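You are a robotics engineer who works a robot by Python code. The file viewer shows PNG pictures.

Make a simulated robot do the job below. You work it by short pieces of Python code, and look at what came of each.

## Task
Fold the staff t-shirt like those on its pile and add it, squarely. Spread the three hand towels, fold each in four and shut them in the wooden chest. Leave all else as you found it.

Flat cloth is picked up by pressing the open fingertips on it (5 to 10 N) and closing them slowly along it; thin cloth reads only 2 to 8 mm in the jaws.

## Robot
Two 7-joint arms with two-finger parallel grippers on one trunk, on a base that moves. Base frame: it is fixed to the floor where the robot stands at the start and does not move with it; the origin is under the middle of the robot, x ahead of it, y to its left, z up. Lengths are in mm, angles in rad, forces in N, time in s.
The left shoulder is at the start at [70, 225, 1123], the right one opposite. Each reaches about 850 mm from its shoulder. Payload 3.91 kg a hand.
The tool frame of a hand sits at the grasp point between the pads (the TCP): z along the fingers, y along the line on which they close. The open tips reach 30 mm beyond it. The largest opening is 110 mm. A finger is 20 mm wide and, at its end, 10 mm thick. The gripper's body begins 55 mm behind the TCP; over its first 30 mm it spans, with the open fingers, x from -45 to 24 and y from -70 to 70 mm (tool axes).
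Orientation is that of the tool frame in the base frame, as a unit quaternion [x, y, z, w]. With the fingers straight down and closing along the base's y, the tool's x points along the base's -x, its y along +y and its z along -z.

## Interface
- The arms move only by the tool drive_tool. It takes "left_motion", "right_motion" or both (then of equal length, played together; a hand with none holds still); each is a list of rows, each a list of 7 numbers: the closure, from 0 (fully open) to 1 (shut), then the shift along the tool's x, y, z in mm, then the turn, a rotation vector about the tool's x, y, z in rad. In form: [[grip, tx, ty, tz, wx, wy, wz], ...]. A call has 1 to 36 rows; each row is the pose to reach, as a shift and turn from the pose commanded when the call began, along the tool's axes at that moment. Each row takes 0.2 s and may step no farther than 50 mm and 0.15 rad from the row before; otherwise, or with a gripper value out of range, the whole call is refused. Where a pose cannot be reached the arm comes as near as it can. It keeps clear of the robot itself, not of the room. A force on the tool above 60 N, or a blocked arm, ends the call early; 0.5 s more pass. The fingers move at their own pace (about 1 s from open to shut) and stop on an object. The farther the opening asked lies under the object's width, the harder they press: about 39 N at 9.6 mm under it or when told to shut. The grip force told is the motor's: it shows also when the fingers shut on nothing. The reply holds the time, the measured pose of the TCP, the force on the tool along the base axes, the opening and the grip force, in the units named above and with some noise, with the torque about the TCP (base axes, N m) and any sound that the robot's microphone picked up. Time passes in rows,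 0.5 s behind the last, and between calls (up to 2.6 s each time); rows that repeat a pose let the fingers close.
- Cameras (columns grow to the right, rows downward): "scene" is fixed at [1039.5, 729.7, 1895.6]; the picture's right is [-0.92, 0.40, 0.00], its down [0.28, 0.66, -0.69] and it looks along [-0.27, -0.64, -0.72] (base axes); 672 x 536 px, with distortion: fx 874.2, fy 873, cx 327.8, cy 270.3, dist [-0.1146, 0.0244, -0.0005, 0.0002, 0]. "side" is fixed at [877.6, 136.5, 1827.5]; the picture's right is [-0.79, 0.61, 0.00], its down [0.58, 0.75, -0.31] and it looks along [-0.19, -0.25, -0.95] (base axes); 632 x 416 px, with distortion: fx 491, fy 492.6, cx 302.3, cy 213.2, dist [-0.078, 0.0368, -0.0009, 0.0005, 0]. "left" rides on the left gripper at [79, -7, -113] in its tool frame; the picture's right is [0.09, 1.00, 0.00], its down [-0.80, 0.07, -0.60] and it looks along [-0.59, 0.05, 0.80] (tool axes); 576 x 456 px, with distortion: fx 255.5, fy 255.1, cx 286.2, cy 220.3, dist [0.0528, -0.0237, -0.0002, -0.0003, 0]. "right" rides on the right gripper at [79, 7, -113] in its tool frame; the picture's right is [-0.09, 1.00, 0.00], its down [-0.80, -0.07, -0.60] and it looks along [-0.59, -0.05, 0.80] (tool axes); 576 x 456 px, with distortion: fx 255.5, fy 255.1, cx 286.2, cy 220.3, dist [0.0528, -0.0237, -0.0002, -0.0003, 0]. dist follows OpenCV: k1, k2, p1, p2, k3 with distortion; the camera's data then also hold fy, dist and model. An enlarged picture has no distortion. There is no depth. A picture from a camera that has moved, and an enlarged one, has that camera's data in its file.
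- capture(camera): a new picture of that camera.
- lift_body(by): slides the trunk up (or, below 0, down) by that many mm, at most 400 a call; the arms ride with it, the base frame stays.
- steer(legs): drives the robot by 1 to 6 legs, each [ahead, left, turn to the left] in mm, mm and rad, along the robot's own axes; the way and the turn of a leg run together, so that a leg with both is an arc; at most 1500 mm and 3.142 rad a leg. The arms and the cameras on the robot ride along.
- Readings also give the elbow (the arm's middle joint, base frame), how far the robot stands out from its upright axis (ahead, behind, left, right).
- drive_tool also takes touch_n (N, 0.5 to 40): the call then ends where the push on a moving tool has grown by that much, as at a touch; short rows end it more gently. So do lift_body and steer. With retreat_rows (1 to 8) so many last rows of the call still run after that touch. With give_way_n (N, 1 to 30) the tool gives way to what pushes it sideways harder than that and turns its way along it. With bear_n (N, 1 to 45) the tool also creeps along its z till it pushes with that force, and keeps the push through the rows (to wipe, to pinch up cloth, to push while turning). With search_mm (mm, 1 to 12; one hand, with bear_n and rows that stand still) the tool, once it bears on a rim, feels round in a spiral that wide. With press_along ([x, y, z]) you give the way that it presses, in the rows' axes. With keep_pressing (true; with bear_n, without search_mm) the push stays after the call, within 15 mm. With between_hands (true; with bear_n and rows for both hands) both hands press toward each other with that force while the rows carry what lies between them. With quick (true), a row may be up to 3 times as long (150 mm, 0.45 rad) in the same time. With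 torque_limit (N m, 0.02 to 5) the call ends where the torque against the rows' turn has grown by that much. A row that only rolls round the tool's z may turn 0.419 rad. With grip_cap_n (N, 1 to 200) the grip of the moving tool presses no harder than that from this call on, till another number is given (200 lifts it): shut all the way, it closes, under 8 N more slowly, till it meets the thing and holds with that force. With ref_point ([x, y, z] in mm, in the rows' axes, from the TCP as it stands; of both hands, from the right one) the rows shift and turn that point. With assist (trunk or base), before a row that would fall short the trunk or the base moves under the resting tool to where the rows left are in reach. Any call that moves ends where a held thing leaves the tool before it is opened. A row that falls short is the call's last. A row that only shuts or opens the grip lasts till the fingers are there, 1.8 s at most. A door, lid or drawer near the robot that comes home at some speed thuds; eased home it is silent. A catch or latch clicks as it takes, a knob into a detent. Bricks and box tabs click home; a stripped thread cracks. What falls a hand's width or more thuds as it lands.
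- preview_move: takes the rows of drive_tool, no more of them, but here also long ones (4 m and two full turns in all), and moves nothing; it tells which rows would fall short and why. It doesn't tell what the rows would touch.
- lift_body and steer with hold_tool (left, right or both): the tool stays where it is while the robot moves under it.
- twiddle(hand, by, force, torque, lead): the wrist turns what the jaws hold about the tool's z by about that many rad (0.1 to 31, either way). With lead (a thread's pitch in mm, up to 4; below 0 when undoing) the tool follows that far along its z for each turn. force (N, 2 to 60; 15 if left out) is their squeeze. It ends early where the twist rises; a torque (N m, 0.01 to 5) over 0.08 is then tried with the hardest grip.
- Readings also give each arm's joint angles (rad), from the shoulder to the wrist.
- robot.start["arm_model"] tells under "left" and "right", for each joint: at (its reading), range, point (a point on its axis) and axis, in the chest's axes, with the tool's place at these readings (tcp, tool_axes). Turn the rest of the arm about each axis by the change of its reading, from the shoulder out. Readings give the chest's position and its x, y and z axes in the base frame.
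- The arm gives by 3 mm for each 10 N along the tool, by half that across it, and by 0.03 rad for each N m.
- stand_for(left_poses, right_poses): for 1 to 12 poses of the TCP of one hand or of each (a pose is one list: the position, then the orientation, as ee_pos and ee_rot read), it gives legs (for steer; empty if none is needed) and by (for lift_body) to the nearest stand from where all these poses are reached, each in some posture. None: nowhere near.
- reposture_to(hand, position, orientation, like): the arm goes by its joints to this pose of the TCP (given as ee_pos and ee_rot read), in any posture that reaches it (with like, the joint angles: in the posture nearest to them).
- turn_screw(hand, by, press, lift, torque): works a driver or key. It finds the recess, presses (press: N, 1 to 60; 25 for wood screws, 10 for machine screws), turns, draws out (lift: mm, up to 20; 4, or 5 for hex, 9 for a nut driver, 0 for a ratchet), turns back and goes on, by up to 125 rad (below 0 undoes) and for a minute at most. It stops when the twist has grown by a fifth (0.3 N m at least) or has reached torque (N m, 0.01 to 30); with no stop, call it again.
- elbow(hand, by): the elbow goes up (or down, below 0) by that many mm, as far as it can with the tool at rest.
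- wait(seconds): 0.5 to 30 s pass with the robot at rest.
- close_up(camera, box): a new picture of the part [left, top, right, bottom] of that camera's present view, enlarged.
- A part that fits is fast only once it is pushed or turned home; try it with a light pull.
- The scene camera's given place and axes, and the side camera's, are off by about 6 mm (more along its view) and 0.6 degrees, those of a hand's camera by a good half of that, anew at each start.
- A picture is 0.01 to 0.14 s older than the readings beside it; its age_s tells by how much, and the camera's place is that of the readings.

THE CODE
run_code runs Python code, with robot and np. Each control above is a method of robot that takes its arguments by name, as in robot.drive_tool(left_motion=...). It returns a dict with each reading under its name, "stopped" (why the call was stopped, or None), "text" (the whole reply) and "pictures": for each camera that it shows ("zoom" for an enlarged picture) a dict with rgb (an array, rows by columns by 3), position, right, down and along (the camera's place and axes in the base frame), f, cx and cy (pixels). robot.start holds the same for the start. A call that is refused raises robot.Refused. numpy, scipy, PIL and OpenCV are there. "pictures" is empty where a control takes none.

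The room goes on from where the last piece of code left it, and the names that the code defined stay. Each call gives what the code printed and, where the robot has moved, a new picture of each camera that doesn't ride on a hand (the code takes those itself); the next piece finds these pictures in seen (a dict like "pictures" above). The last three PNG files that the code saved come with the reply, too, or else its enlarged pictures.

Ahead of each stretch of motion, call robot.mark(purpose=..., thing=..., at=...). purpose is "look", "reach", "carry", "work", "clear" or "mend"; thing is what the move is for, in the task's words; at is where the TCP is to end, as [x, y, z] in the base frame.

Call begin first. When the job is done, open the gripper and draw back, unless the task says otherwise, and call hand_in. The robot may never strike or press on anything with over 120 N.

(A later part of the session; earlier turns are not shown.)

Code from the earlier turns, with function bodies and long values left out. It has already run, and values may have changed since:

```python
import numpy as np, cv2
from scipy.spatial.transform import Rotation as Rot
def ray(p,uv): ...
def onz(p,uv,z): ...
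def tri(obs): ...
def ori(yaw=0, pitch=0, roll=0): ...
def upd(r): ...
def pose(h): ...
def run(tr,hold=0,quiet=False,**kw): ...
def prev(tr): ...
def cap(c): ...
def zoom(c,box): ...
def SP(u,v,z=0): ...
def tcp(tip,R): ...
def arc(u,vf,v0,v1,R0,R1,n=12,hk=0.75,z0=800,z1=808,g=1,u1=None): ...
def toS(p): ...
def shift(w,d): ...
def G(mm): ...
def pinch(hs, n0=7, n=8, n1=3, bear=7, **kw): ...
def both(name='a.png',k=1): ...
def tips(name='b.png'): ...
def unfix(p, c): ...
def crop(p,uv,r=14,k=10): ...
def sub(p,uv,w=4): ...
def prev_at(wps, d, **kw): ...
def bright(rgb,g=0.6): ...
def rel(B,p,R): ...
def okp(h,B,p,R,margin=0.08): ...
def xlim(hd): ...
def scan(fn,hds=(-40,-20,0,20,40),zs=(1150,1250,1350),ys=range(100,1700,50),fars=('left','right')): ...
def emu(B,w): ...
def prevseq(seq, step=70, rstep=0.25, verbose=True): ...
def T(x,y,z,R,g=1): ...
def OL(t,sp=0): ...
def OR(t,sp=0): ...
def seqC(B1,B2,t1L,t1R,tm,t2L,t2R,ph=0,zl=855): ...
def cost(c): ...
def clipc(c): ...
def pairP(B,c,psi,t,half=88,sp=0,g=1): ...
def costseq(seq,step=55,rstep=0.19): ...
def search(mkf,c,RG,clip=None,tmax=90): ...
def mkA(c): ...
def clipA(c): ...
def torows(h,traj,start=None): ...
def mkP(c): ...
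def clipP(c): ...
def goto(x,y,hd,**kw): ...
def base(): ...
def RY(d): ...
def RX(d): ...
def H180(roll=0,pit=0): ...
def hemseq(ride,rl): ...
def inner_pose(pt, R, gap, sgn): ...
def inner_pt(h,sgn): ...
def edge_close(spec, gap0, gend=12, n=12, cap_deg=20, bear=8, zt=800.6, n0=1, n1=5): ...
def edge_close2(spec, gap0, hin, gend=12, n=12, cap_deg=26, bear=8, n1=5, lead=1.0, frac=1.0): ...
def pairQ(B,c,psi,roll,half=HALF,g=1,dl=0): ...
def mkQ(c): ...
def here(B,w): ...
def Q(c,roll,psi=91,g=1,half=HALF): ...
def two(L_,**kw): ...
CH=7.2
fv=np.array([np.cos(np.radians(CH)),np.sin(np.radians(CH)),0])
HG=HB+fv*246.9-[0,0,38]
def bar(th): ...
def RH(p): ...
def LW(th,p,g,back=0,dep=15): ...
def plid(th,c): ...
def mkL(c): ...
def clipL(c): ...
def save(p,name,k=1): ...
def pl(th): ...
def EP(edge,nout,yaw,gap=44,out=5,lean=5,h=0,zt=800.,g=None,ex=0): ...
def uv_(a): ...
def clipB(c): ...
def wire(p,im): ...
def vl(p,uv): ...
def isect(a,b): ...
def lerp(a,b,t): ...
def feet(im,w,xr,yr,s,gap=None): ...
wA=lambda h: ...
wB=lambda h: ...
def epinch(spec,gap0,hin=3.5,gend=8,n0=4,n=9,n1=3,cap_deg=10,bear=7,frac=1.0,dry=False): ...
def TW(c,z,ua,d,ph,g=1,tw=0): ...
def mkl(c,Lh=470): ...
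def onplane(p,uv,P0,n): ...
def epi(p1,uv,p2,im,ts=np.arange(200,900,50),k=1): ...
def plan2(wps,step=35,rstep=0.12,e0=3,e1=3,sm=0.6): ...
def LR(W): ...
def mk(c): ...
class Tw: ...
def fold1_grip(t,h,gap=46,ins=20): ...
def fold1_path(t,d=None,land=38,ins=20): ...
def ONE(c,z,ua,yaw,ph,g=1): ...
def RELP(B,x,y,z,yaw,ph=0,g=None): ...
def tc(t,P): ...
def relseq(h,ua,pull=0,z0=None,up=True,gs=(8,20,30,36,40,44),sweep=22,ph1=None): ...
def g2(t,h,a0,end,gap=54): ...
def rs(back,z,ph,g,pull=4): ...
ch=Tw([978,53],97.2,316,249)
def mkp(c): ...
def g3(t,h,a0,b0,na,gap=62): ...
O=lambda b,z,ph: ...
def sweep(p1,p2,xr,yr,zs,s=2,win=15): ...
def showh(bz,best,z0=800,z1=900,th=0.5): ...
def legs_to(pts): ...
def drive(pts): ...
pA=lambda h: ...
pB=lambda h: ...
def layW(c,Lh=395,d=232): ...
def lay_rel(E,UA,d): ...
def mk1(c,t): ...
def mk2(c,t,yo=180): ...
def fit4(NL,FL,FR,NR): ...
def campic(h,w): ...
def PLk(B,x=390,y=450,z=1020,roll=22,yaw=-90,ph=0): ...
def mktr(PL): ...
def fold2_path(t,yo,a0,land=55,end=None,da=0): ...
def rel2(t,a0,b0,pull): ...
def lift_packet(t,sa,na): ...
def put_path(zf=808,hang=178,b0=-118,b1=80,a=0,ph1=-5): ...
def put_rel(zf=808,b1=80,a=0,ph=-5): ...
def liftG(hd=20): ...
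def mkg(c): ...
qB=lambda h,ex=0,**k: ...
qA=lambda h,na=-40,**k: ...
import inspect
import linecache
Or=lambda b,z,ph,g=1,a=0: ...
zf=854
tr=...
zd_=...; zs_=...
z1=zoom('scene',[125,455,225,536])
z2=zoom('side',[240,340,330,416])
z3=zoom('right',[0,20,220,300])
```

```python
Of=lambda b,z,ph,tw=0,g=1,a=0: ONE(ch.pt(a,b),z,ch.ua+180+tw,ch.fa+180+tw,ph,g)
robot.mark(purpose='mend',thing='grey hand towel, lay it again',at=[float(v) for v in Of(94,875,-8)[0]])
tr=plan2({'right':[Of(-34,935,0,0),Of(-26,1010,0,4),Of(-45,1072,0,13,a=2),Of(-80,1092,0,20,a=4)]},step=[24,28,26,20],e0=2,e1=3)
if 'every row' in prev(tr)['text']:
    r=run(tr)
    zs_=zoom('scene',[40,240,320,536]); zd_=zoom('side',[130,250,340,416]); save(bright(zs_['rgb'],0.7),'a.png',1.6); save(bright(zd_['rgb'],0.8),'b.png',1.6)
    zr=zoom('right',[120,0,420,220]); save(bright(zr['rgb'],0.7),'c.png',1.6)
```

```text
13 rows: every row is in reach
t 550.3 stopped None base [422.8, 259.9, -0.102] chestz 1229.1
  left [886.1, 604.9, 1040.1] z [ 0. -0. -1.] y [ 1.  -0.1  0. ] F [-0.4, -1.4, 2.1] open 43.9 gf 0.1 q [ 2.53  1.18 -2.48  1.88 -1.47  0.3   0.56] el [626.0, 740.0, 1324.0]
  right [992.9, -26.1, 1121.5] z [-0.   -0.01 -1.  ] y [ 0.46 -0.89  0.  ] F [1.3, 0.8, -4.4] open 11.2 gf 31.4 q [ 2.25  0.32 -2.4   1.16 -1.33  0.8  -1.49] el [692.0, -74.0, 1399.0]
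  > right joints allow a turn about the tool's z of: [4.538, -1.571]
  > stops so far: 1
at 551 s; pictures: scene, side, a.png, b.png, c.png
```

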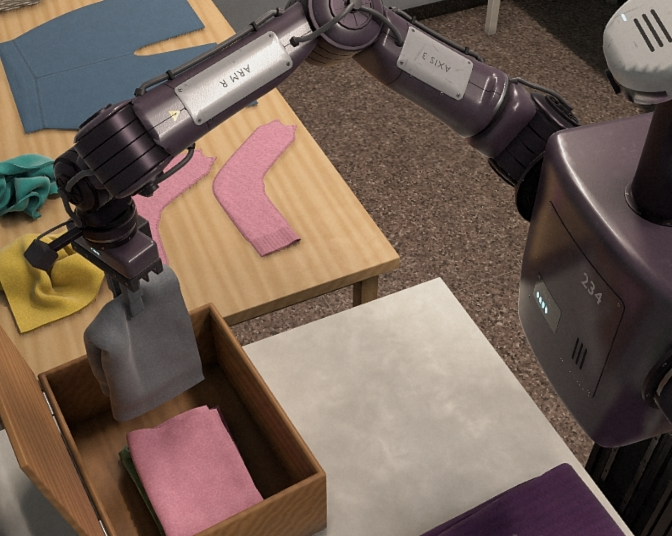

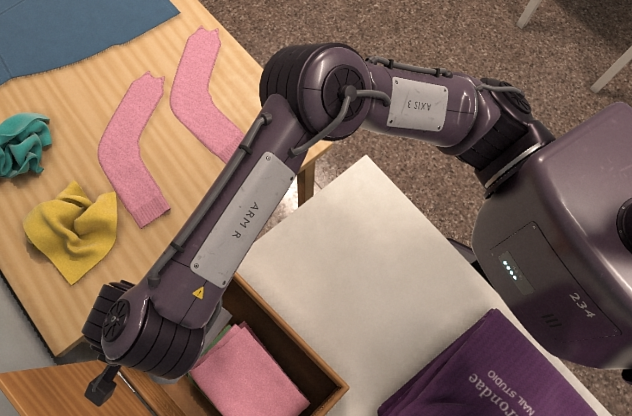

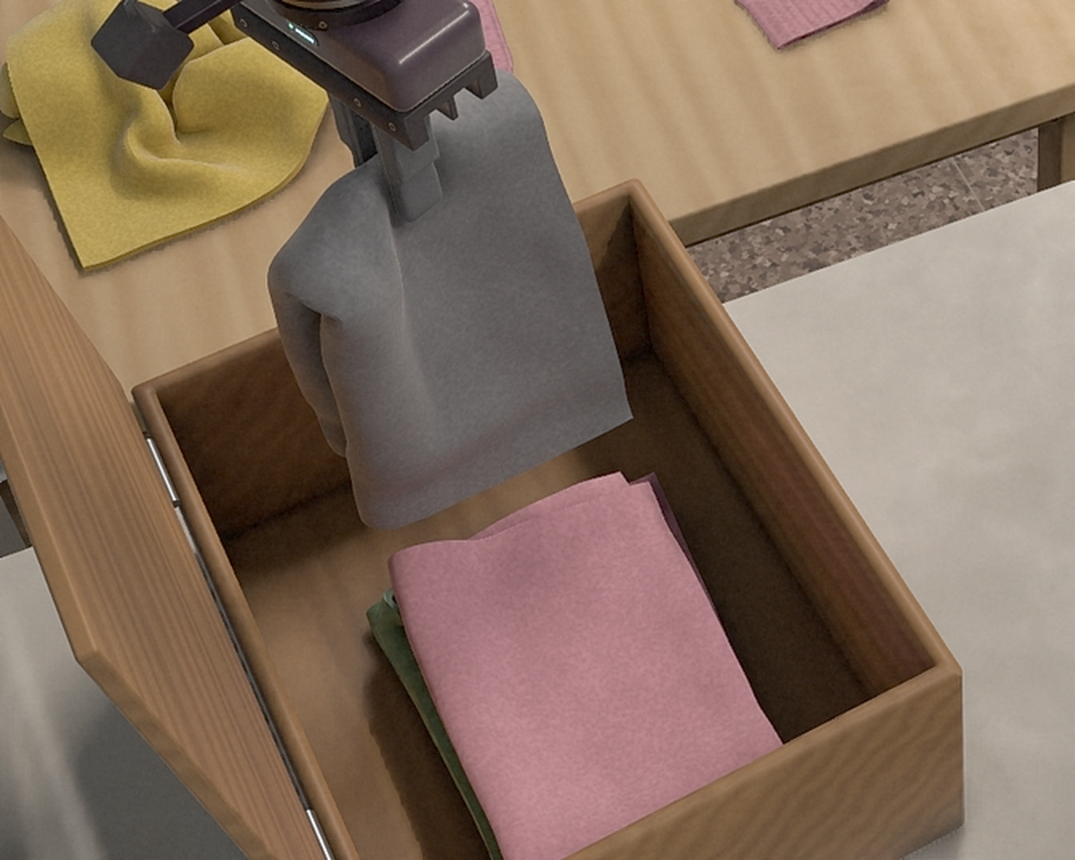

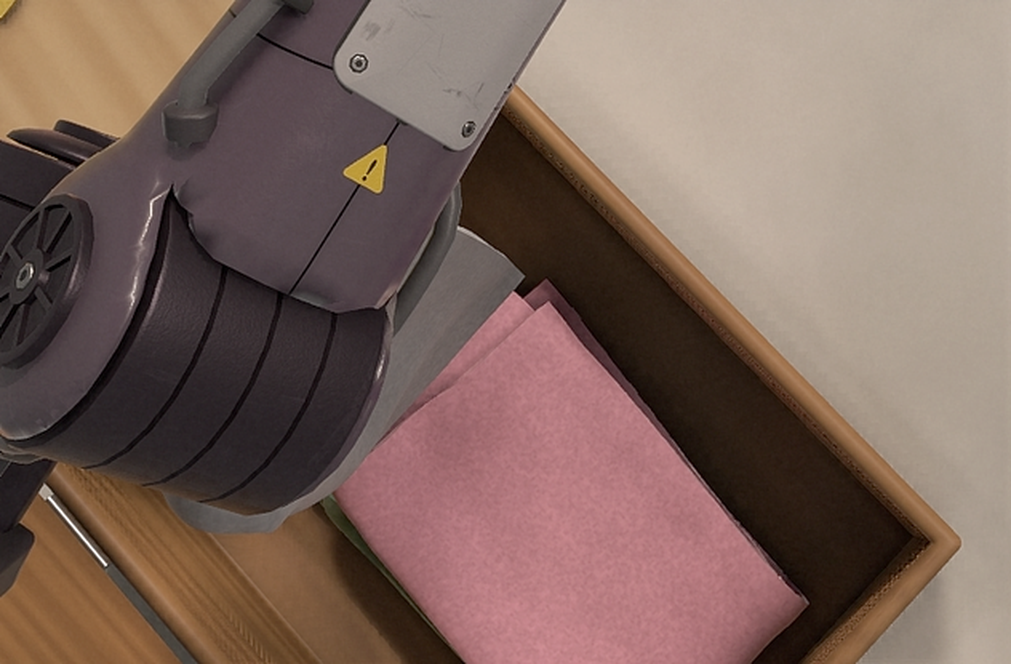

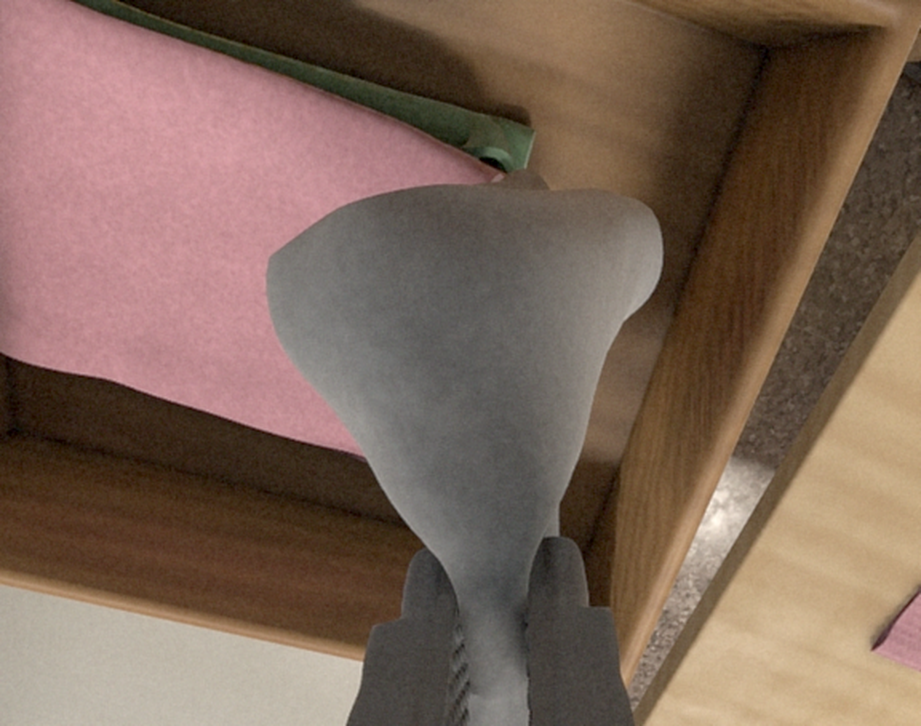

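```python
X=tri([(zs_,np.array([633,418])/1.6),(zd_,np.array([525,277])/1.6)]); print(X,tc(ch,X[0]))
for z_ in(895,905,915):
    print(z_,tc(ch,onz(zs_,np.array([[362,518],[385,529],[500,478]])/1.6,z_)).tolist(),tc(ch,onz(zr,np.array([[530,170],[548,185],[505,178]])/1.6,z_)).tolist())
X=tri([(zs_,np.array([362,518])/1.6),(zr,np.array([532,170])/1.6)]); print(X,tc(ch,X[0]))
X=tri([(zs_,np.array([391,556])/1.6),(zr,np.array([503,176])/1.6)]); print('pink far corner',X,tc(ch,X[0]))
```

```text
(array([910.7, -14.1, 895.3]), [0.3, 0.3]) [[-75.2 -58.1]]
895 [[62.0, -69.9], [54.7, -58.4], [-4.4, -58.1]] [[67.7, -73.4], [65.1, -81.0], [63.1, -65.5]]
905 [[62.9, -62.6], [55.6, -51.2], [-2.9, -50.9]] [[68.2, -73.1], [65.7, -80.4], [63.7, -65.3]]
915 [[63.7, -55.3], [56.5, -44.0], [-1.3, -43.7]] [[68.7, -72.7], [66.2, -79.8], [64.4, -65.2]]
(array([1051.4,  -12.5,  889.2]), [3.1, 3.1]) [[ 64.6 -74.2]]
pink far corner (array([1043.9,   -4. ,  863.5]), [3.3, 3.3]) [[ 58.2 -64.8]]
at 551 s; pictures: none, as the robot has not moved
```

```python
zf=854
W=[Of(-76,1058,0,20,a=5),Of(-52,1045,1,18,a=5),Of(-20,1023,3,13,a=4),Of(20,986,6,7,a=3),Of(64,929,6,2,a=2),Of(87,892,-3,0,a=2),Of(97,zf+21,-8,0,a=2)]
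tr=plan2({'right':W},step=[16,16,20,24,24,22,16],e0=2,e1=2,sm=0.45)
robot.mark(purpose='carry',thing='grey hand towel, into the wooden chest',at=[float(v) for v in W[-1][0]])
if 'every row' in prev(tr)['text']:
    r=run(tr)
    zs_=zoom('scene',[70,370,290,536]); zd_=zoom('side',[150,280,350,416]); save(bright(zs_['rgb'],0.7),'a.png',1.5); save(bright(zd_['rgb'],0.8),'b.png',1.5)
    b=cap('right'); save(bright(b['rgb'],0.7),'c.png',1.8)
```

```text
17 rows: every row is in reach
t 555.3 stopped None base [422.8, 259.9, -0.102] chestz 1228.2
  left [886.1, 604.9, 1040.2] z [ 0. -0. -1.] y [ 1.  -0.1  0. ] F [0.6, -0.5, 2.2] open 43.9 gf 0.0 q [ 2.53  1.18 -2.48  1.88 -1.47  0.3   0.56] el [626.0, 740.0, 1323.0]
  right [968.9, 146.4, 905.5] z [-0.01  0.14 -0.99] y [ 0.12 -0.98 -0.14] F [0.7, -2.9, -1.2] open 11.2 gf 31.1 q [ 1.77  0.25 -2.12  1.31 -1.01  0.4  -0.68] el [750.0, -57.0, 1276.0]
  > right joints allow a turn about the tool's z of: [4.014, -2.618]
  > stops so far: 1
at 555 s; pictures: scene, side, a.png, b.png, c.png
```

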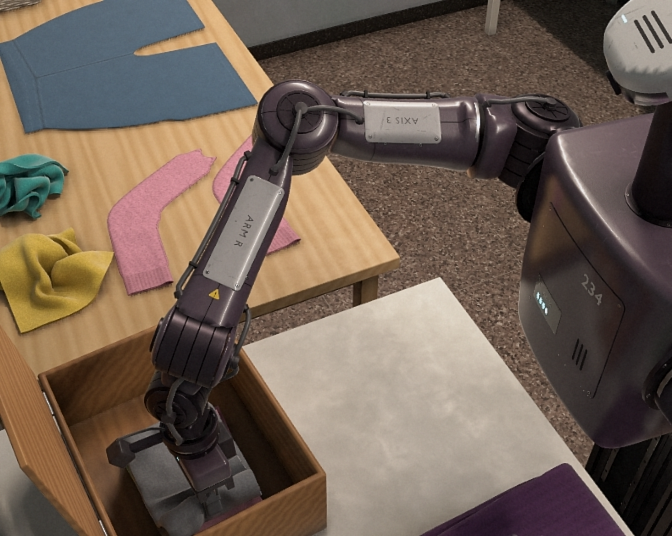

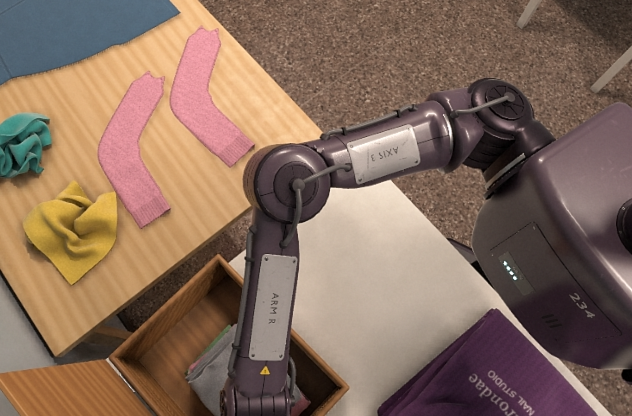

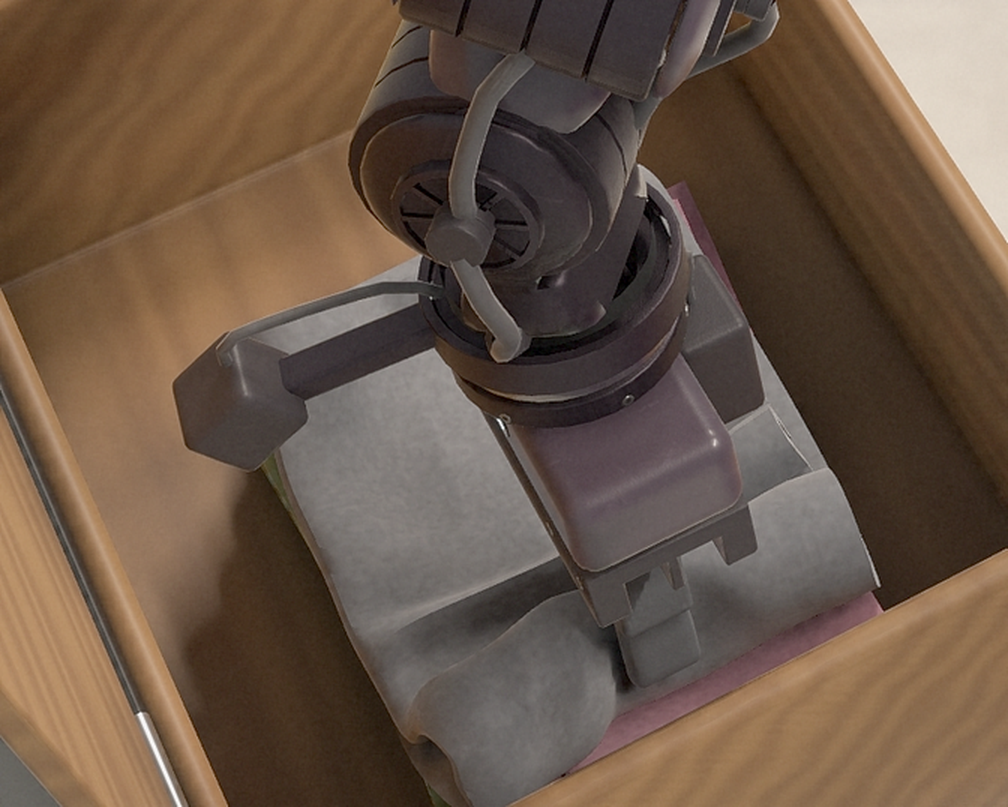

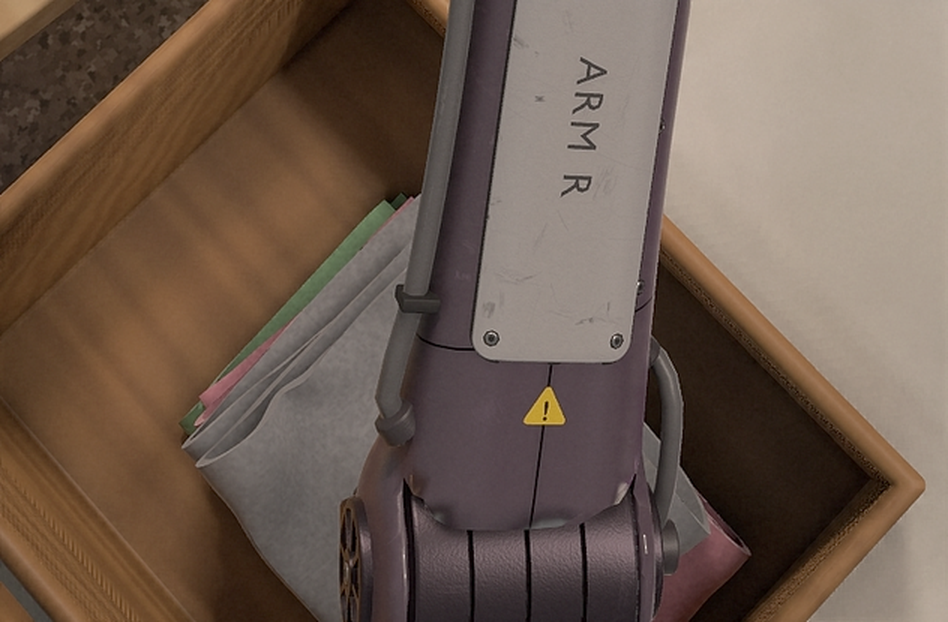

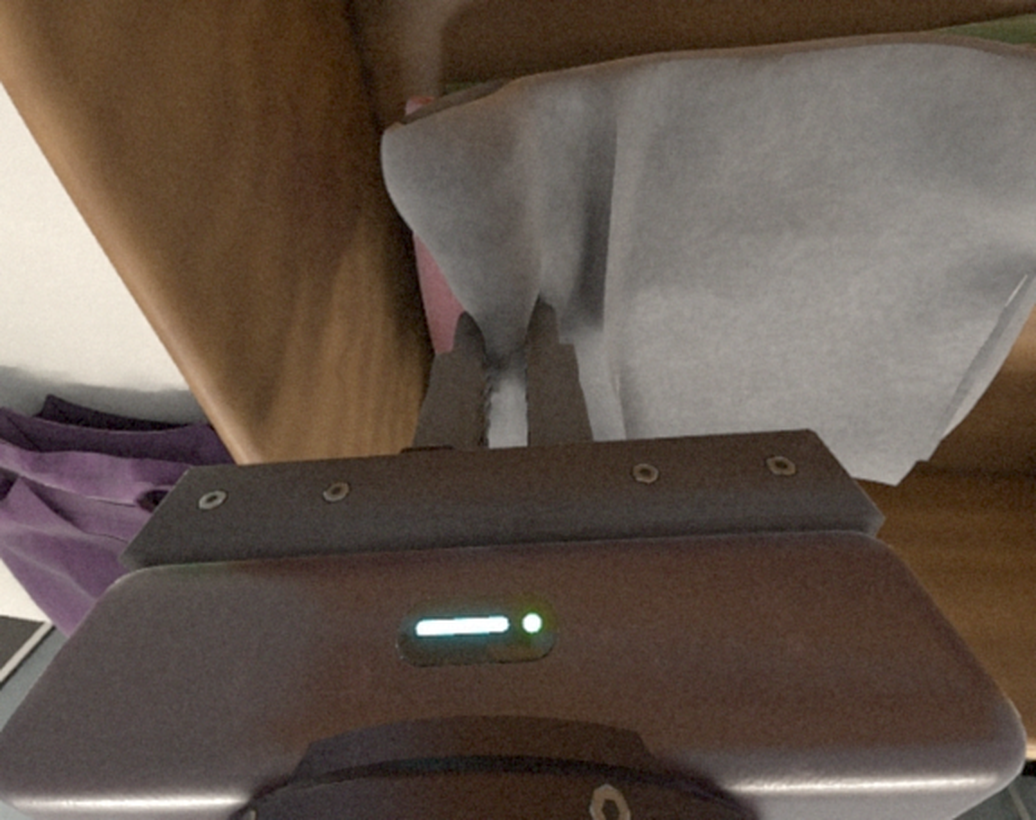

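```python
robot.mark(purpose='clear',thing='grey hand towel',at=[968,150,1065])
tr={'right':put_rel(zf,99,2,-8)}
if 'every row' in prev(tr)['text']:
    r=run(tr); zs_=zoom('scene',[60,380,300,536]); save(bright(zs_['rgb'],0.8),'a.png',1.5); zr=zoom('right',[170,0,480,250]); save(bright(zr['rgb'],0.8),'b.png',1.8)
    zd_=zoom('side',[150,280,350,416]); save(bright(zd_['rgb'],0.8),'c.png',1.5)
```

```text
8 rows: every row is in reach
t 557.4 stopped None base [422.8, 259.9, -0.102] chestz 1229.7
  left [886.0, 605.2, 1040.0] z [ 0. -0. -1.] y [ 1.  -0.1  0. ] F [0.5, -0.2, 2.1] open 43.9 gf 0.1 q [ 2.52  1.17 -2.48  1.88 -1.47  0.3   0.57] el [626.0, 740.0, 1325.0]
  right [966.4, 154.8, 1064.5] z [ 0.    0.01 -1.  ] y [ 0.13 -0.99 -0.01] F [1.9, -1.3, -1.6] open 46.2 gf 0.1 q [ 2.11  0.14 -2.12  1.32 -1.25  0.63 -0.67] el [724.0, -23.0, 1375.0]
  > right joints allow a turn about the tool's z of: [3.665, -2.618]
  > stops so far: 1
at 557 s; pictures: scene, side, a.png, b.png, c.png
```

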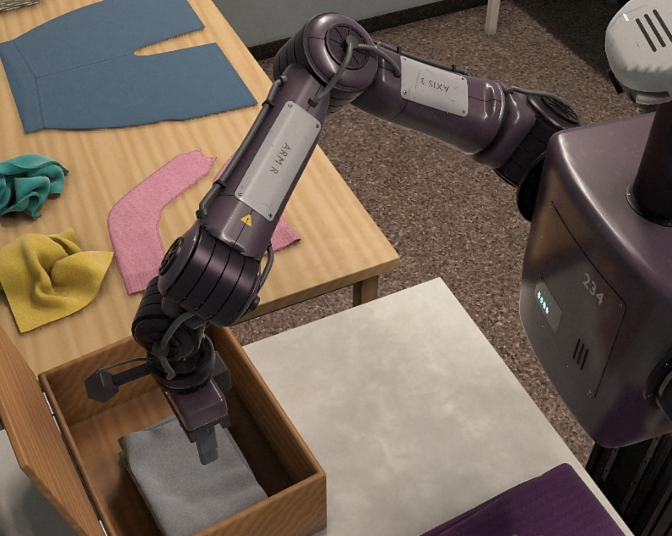

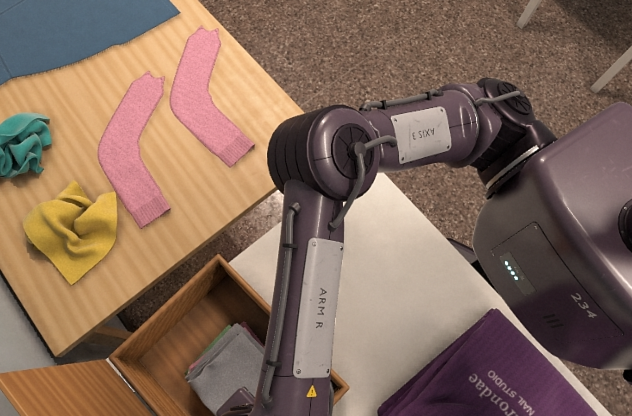

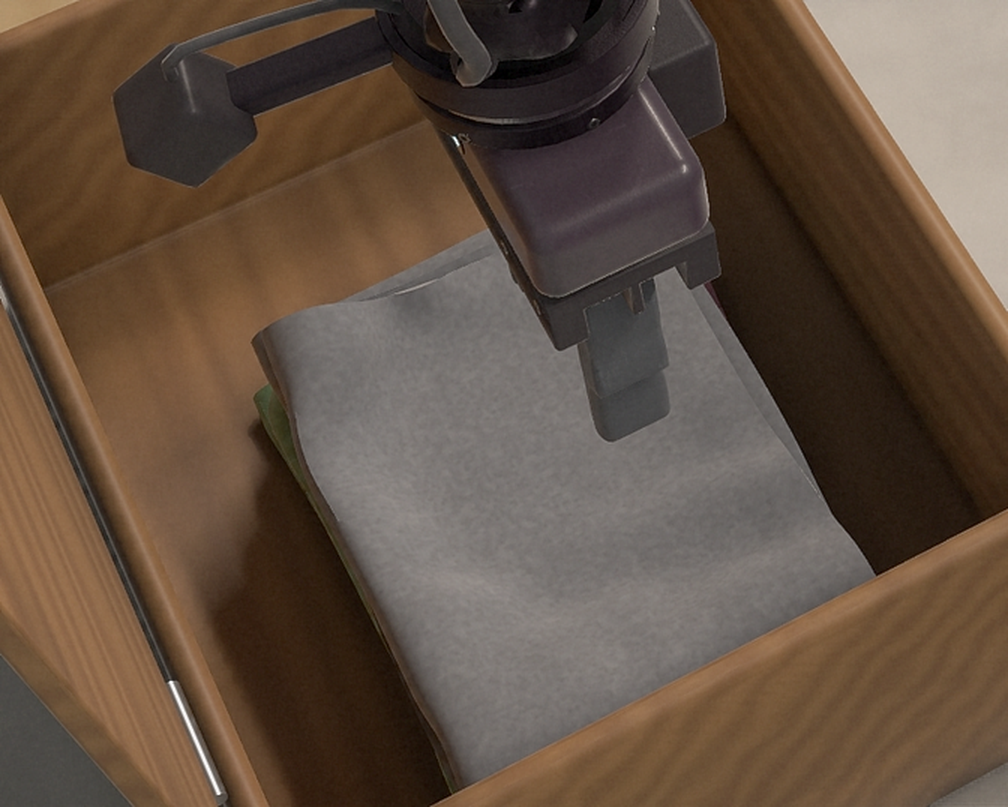

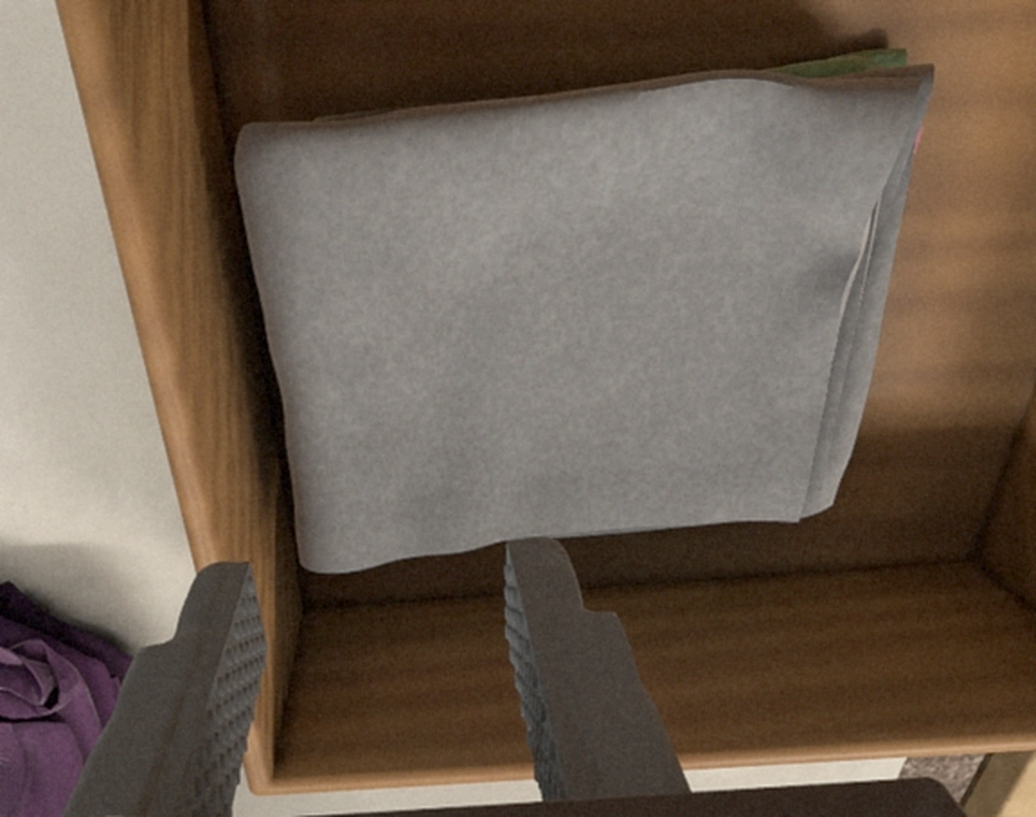

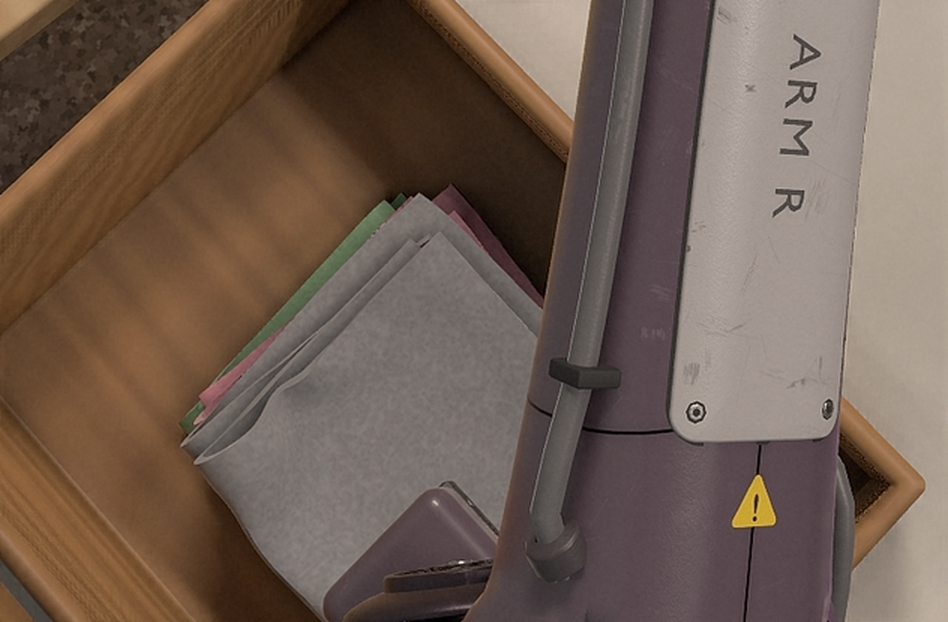

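```python
keys=[k for k in linecache.cache if k.startswith('code')]
tot=0
for k_ in keys:
    s=''.join(linecache.cache[k_][2])
    if ('LW(' in s or 'bar(' in s) and int(k_[4:])<200:
        print('#####',k_); print(s[:1800]); tot+=len(s)
print(HG,fv,CH,bar(0),bar(98))
```

```text
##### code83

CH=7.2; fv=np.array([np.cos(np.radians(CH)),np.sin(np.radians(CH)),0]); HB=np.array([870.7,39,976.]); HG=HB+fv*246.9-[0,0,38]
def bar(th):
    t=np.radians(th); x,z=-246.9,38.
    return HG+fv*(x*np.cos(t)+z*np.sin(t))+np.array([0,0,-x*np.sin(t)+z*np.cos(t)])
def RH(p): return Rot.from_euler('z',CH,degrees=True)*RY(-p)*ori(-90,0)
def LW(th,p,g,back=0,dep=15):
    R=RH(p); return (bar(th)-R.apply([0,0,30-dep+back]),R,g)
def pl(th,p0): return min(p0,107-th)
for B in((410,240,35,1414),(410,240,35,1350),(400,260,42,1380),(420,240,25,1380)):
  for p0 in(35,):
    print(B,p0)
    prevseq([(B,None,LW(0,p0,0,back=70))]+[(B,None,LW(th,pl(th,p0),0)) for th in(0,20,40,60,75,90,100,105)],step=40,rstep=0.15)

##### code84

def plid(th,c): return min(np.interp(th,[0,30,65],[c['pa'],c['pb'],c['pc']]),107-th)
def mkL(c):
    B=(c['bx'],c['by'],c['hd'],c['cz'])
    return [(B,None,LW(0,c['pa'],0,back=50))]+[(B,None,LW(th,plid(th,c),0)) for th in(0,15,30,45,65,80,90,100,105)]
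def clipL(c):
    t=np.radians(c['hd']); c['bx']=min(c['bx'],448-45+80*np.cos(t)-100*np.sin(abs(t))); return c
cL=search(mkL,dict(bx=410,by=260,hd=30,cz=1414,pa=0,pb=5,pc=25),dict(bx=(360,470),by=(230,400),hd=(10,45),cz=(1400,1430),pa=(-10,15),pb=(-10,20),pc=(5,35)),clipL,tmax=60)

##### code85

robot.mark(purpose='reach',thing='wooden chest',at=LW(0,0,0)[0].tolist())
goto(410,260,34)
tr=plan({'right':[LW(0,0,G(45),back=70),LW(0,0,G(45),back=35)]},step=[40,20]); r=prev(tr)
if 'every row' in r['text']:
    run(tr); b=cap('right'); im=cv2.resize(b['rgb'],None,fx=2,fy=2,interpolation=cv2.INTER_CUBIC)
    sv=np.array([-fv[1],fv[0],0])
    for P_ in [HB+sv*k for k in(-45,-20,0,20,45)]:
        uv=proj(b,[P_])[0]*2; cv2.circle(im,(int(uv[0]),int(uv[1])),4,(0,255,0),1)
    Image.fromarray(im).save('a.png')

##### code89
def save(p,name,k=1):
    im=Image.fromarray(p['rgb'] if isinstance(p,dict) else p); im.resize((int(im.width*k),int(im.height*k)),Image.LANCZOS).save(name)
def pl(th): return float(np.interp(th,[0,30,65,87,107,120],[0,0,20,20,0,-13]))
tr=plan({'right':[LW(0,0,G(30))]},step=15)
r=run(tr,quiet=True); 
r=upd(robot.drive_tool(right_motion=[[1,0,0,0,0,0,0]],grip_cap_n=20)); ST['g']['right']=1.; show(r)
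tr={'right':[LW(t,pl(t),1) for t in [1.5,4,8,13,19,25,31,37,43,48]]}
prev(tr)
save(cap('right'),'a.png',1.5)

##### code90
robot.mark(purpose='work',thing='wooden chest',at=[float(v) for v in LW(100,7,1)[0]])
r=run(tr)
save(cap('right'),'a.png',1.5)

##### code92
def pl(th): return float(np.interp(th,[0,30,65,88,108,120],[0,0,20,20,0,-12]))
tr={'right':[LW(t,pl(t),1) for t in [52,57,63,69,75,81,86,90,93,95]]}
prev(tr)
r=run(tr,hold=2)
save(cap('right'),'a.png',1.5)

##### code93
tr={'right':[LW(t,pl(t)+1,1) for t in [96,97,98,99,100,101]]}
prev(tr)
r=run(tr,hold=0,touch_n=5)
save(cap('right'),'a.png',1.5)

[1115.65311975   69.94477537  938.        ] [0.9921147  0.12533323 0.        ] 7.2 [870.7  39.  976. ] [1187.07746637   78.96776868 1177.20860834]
at 557 s; pictures: none, as the robot has not moved
```

```python
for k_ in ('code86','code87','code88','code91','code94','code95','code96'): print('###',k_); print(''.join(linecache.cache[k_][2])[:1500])
B0=base(); print(B0)
def mkC(B): return [(B,None,LW(97.5,10,0,back=55))]+[(B,None,LW(th,pl(th),0)) for th in(97.5,88,75,60,45,30,15,0)]+[(B,None,LW(0,0,0,back=70))]
```

```text
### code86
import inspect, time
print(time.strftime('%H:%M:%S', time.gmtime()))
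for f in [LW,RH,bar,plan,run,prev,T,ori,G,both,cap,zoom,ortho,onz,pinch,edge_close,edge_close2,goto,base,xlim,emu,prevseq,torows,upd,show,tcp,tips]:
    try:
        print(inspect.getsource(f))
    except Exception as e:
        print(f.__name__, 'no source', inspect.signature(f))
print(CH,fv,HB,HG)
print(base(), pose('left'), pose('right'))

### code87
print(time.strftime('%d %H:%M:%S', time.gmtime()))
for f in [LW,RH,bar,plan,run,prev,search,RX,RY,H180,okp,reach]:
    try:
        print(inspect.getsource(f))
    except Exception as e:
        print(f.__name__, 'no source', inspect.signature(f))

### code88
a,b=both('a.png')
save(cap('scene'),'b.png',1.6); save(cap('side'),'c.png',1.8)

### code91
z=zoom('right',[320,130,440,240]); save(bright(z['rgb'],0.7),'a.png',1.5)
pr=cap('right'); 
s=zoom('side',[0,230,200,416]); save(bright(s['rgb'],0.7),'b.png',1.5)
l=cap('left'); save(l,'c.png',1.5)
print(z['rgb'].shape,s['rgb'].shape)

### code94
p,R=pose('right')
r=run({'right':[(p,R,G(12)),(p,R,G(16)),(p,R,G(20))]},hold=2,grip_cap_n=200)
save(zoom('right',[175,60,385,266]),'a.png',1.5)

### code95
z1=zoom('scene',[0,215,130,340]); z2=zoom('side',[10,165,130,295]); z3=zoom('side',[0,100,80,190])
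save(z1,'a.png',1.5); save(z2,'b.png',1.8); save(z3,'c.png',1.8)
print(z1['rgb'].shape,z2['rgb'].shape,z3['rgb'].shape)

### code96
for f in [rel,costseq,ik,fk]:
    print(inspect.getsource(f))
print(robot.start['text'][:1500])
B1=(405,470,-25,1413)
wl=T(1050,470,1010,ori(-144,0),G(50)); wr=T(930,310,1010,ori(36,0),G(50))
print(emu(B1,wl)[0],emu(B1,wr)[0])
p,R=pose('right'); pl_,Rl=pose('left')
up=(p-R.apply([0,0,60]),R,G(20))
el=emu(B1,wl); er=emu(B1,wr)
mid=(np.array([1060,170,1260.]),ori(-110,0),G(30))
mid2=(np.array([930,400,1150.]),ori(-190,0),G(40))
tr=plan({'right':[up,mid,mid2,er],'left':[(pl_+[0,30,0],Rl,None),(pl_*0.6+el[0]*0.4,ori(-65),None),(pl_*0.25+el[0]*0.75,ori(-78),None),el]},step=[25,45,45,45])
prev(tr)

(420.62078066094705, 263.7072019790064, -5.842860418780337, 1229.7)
at 557 s; pictures: none, as the robot has not moved
```

```python
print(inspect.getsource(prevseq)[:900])
pR,RR=pose('right')
def LW2(th,p,g,back=0,dep=15,yaw=-90):
    R=Rot.from_euler('z',CH,degrees=True)*RY(-p)*ori(yaw,0); return (bar(th)-R.apply([0,0,30-dep+back]),R,g)
def mkC(B,yaw=-90):
    mid=(np.array([1080,110,1290.]),ori(CH+180+(45 if yaw==-90 else -45)),0)
    return [(B,None,mid),(B,None,LW2(97.5,10,0,back=55,yaw=yaw))]+[(B,None,LW2(th,pl(th),0,yaw=yaw)) for th in(97.5,88,75,60,45,30,15,0)]+[(B,None,LW2(0,0,0,back=70,yaw=yaw))]
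for B in [(420.6,263.7,-5.8,1414),(420.6,263.7,-5.8,1350),(420,263,10,1414),(420,263,20,1414),(410,260,34,1414),(420,263,20,1350)]:
    for yaw in(-90,90):
        print(B,yaw,round(costseq(mkC(B,yaw)),1))
ps=cap('scene'); pd=cap('side')
sv=np.array([-fv[1],fv[0],0])
def lidpt(th,r,h,s):
    t_=np.radians(th); x=-r
    return HG+fv*(x*np.cos(t_)+h*np.sin(t_))+np.array([0,0,-x*np.sin(t_)+h*np.cos(t_)])+sv*s
zd_=zoom('side',[0,330,150,416]); save(bright(zd_['rgb'],0.8),'a.png',1.6)
zs_=zoom('scene',[0,300,140,536]); save(bright(zs_['rgb'],0.8),'b.png',1.6); print(zd_['rgb'].shape,zs_['rgb'].shape)
```

```text
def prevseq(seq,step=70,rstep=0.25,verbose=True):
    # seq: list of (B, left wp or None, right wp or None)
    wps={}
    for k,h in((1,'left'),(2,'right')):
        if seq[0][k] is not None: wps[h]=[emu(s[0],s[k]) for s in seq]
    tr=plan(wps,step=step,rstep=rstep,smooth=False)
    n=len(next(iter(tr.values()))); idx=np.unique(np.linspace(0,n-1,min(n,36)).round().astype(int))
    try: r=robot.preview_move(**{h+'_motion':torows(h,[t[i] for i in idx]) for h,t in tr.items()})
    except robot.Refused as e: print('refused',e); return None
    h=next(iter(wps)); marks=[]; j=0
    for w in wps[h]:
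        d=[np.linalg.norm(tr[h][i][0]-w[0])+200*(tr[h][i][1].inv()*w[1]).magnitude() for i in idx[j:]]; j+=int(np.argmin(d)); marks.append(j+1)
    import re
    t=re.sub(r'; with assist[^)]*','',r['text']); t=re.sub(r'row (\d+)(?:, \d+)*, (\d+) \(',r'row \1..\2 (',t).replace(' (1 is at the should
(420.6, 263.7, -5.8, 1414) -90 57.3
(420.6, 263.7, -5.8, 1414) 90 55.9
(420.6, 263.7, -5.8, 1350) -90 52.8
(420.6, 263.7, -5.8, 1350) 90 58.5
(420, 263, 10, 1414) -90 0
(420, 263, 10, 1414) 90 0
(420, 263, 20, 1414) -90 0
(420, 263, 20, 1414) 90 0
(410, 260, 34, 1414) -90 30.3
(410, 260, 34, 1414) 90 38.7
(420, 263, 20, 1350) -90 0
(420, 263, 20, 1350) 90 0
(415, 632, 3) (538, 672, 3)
at 557 s; pictures: scene, side, a.png, b.png
```

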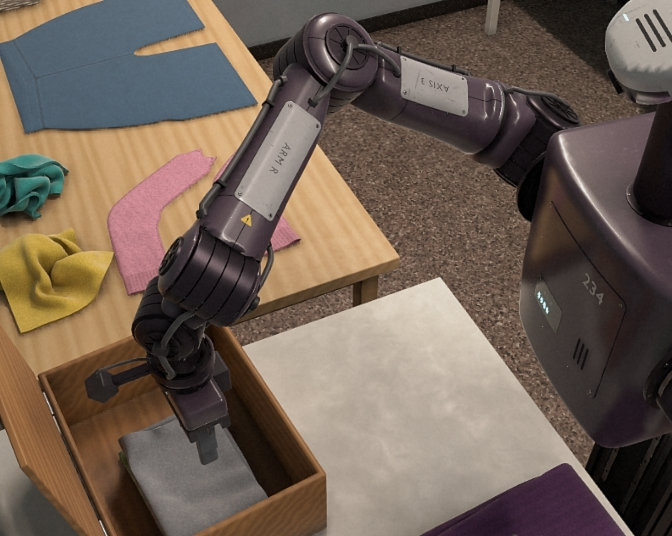

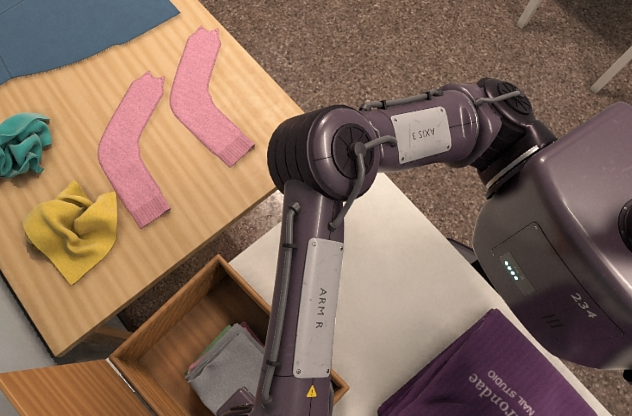

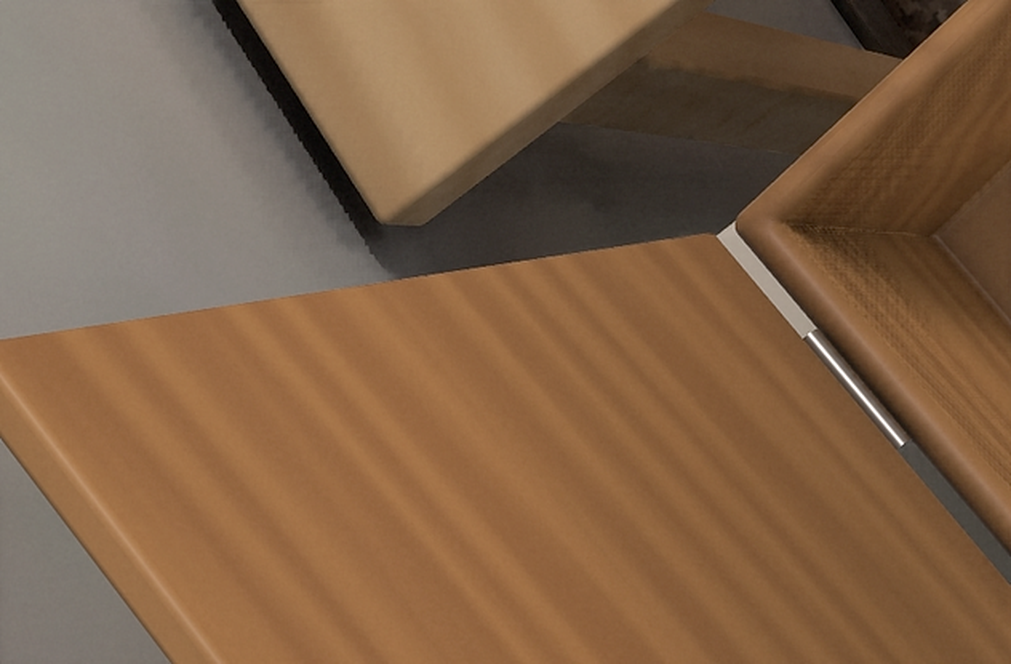

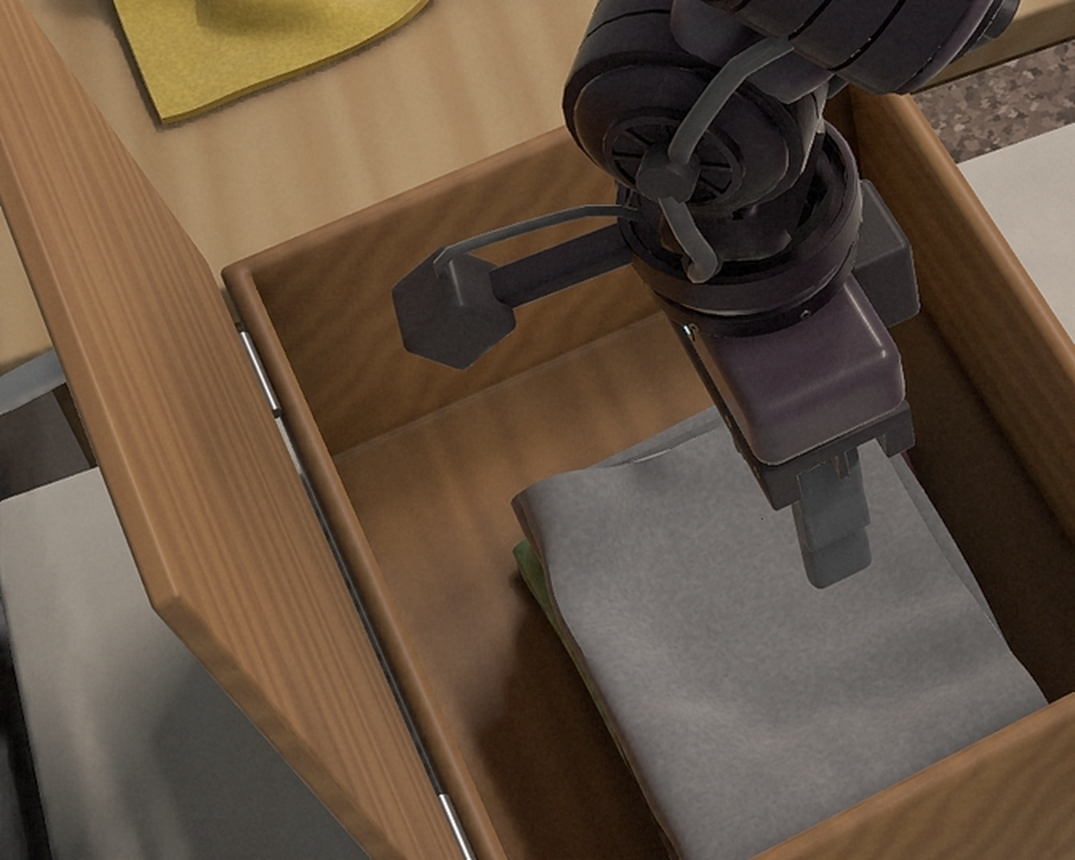

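```python
def onplane(p,uv,P0,n):
    v=ray(p,uv)[0]; o=np.array(p['position'],float); return o+v*((P0-o)@n)/(v@n)
C0=np.r_[ch.c,938]; print('hinge off',(HG-C0)@sv,(HG-C0)@fv)
for s in(168,170,172):
    for uv in([177,597],[158,612]):
        P=onplane(zs_,np.array([uv])/1.6,C0+sv*s,sv); d=P-HG; print(s,uv,P.round(1),round(np.hypot(d@fv,d[2]),1),round(np.degrees(np.arctan2(d[2],-(d@fv))),1))
for B in [(422,262,6,1414),(422,262,10,1390),(422,262,12,1390),(422,262,14,1390),(422,262,14,1370),(430,255,12,1390),(430,255,14,1390)]:
    print(B,round(costseq(mkC(B,-90)),1),round(legs_to([B[:3]])[1]))
```

```text
hinge off -0.44134985695284557 138.6914272790563
168 [177, 597] [1134.8  242.1 1212.5] 277.5 98.4
168 [158, 612] [1140.3  242.8 1210. ] 275.9 99.6
170 [177, 597] [1134.4  244.1 1215.3] 280.2 98.3
170 [158, 612] [1139.9  244.8 1212.8] 278.6 99.5
172 [177, 597] [1134.   246.1 1218. ] 282.9 98.2
172 [158, 612] [1139.5  246.8 1215.5] 281.3 99.4
(422, 262, 6, 1414) 19.2 75
(422, 262, 10, 1390) 0 72
(422, 262, 12, 1390) 0 70
(422, 262, 14, 1390) 0 68
(422, 262, 14, 1370) 0 68
(430, 255, 12, 1390) 0 62
(430, 255, 14, 1390) 0 60
at 557 s; pictures: scene, side
```

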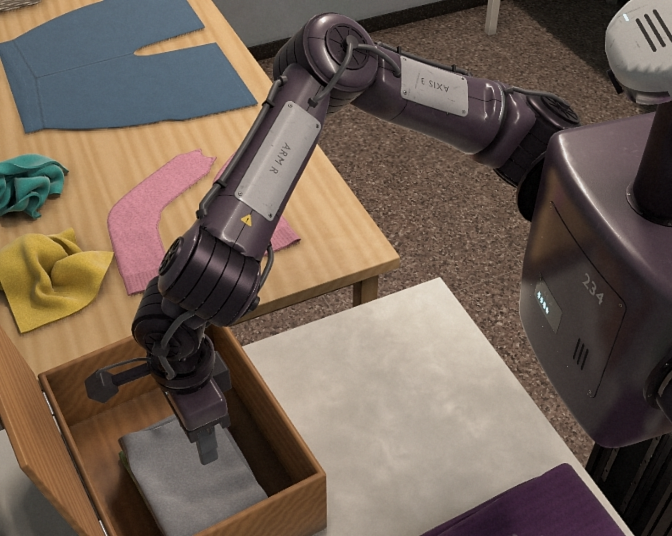

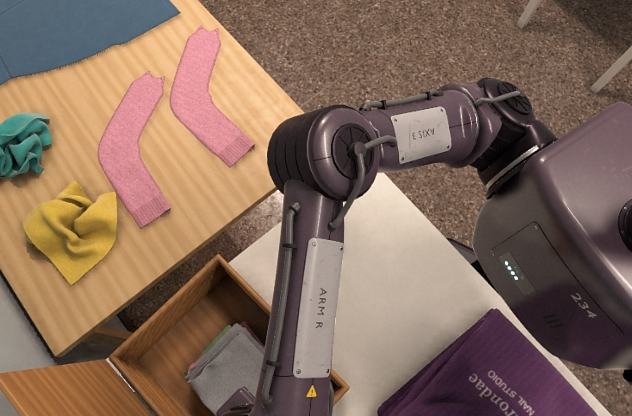

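```python
robot.mark(purpose='reach',thing='wooden chest, lid handle',at=[float(v) for v in LW(97.7,10,0)[0]])
r=upd(robot.lift_body(by=165)); print(r['stopped'],base())
B0=base(); r=goto(B0[0]+2,B0[1]-2,12,hold_tool='right')
W=[(np.array([1040,128,1272.]),ori(CH+180+42),G(32)),LW(97.7,9,G(20),back=85),LW(97.7,10,G(20),back=58)]
tr=plan2({'right':W},step=[40,36,18],e0=2,e1=2); r=prev(tr)
for w in tr['right']: print((w[0]+w[1].apply([0,0,30])).round(),end=' ')
```

```text
None (422.32078066094704, 263.5072019790064, -5.842860418780337, 1393.3)
t 563.0 stopped None base [421.0, 256.0, 0.212] chestz 1394.0
  left [760.9, 729.4, 1205.0] z [ 0. -0. -1.] y [0.98 0.21 0.  ] F [1.5, -1.1, 0.6] open 43.9 gf 0.0 q [ 2.52  1.18 -2.48  1.88 -1.47  0.3   0.56] el [471.0, 778.0, 1488.0]
  right [966.4, 155.0, 1229.4] z [-0.  0. -1.] y [ 0.12 -0.99 -0.  ] F [4.2, -0.3, -1.9] open 46.2 gf 0.1 q [ 2.23  0.64 -2.19  1.69 -1.32  0.49 -0.54] el [771.0, -67.0, 1539.0]
  > stops so far: 1
17 rows: every row is in reach
[ 969.  154. 1201.] [ 978.  151. 1206.] [ 990.  146. 1213.] [1002.  142. 1220.] [1014.  138. 1227.] [1025.  133. 1234.] [1038.  129. 1239.] [1054.  122. 1242.] [1073.  115. 1243.] [1092.  108. 1244.] [1110.  101. 1244.] [1129.   94. 1245.] [1148.   87. 1246.] [1165.   81. 1245.] [1175.   78. 1236.] [1178.   78. 1224.] [1178.   78. 1220.]
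at 563 s; pictures: scene, side
```

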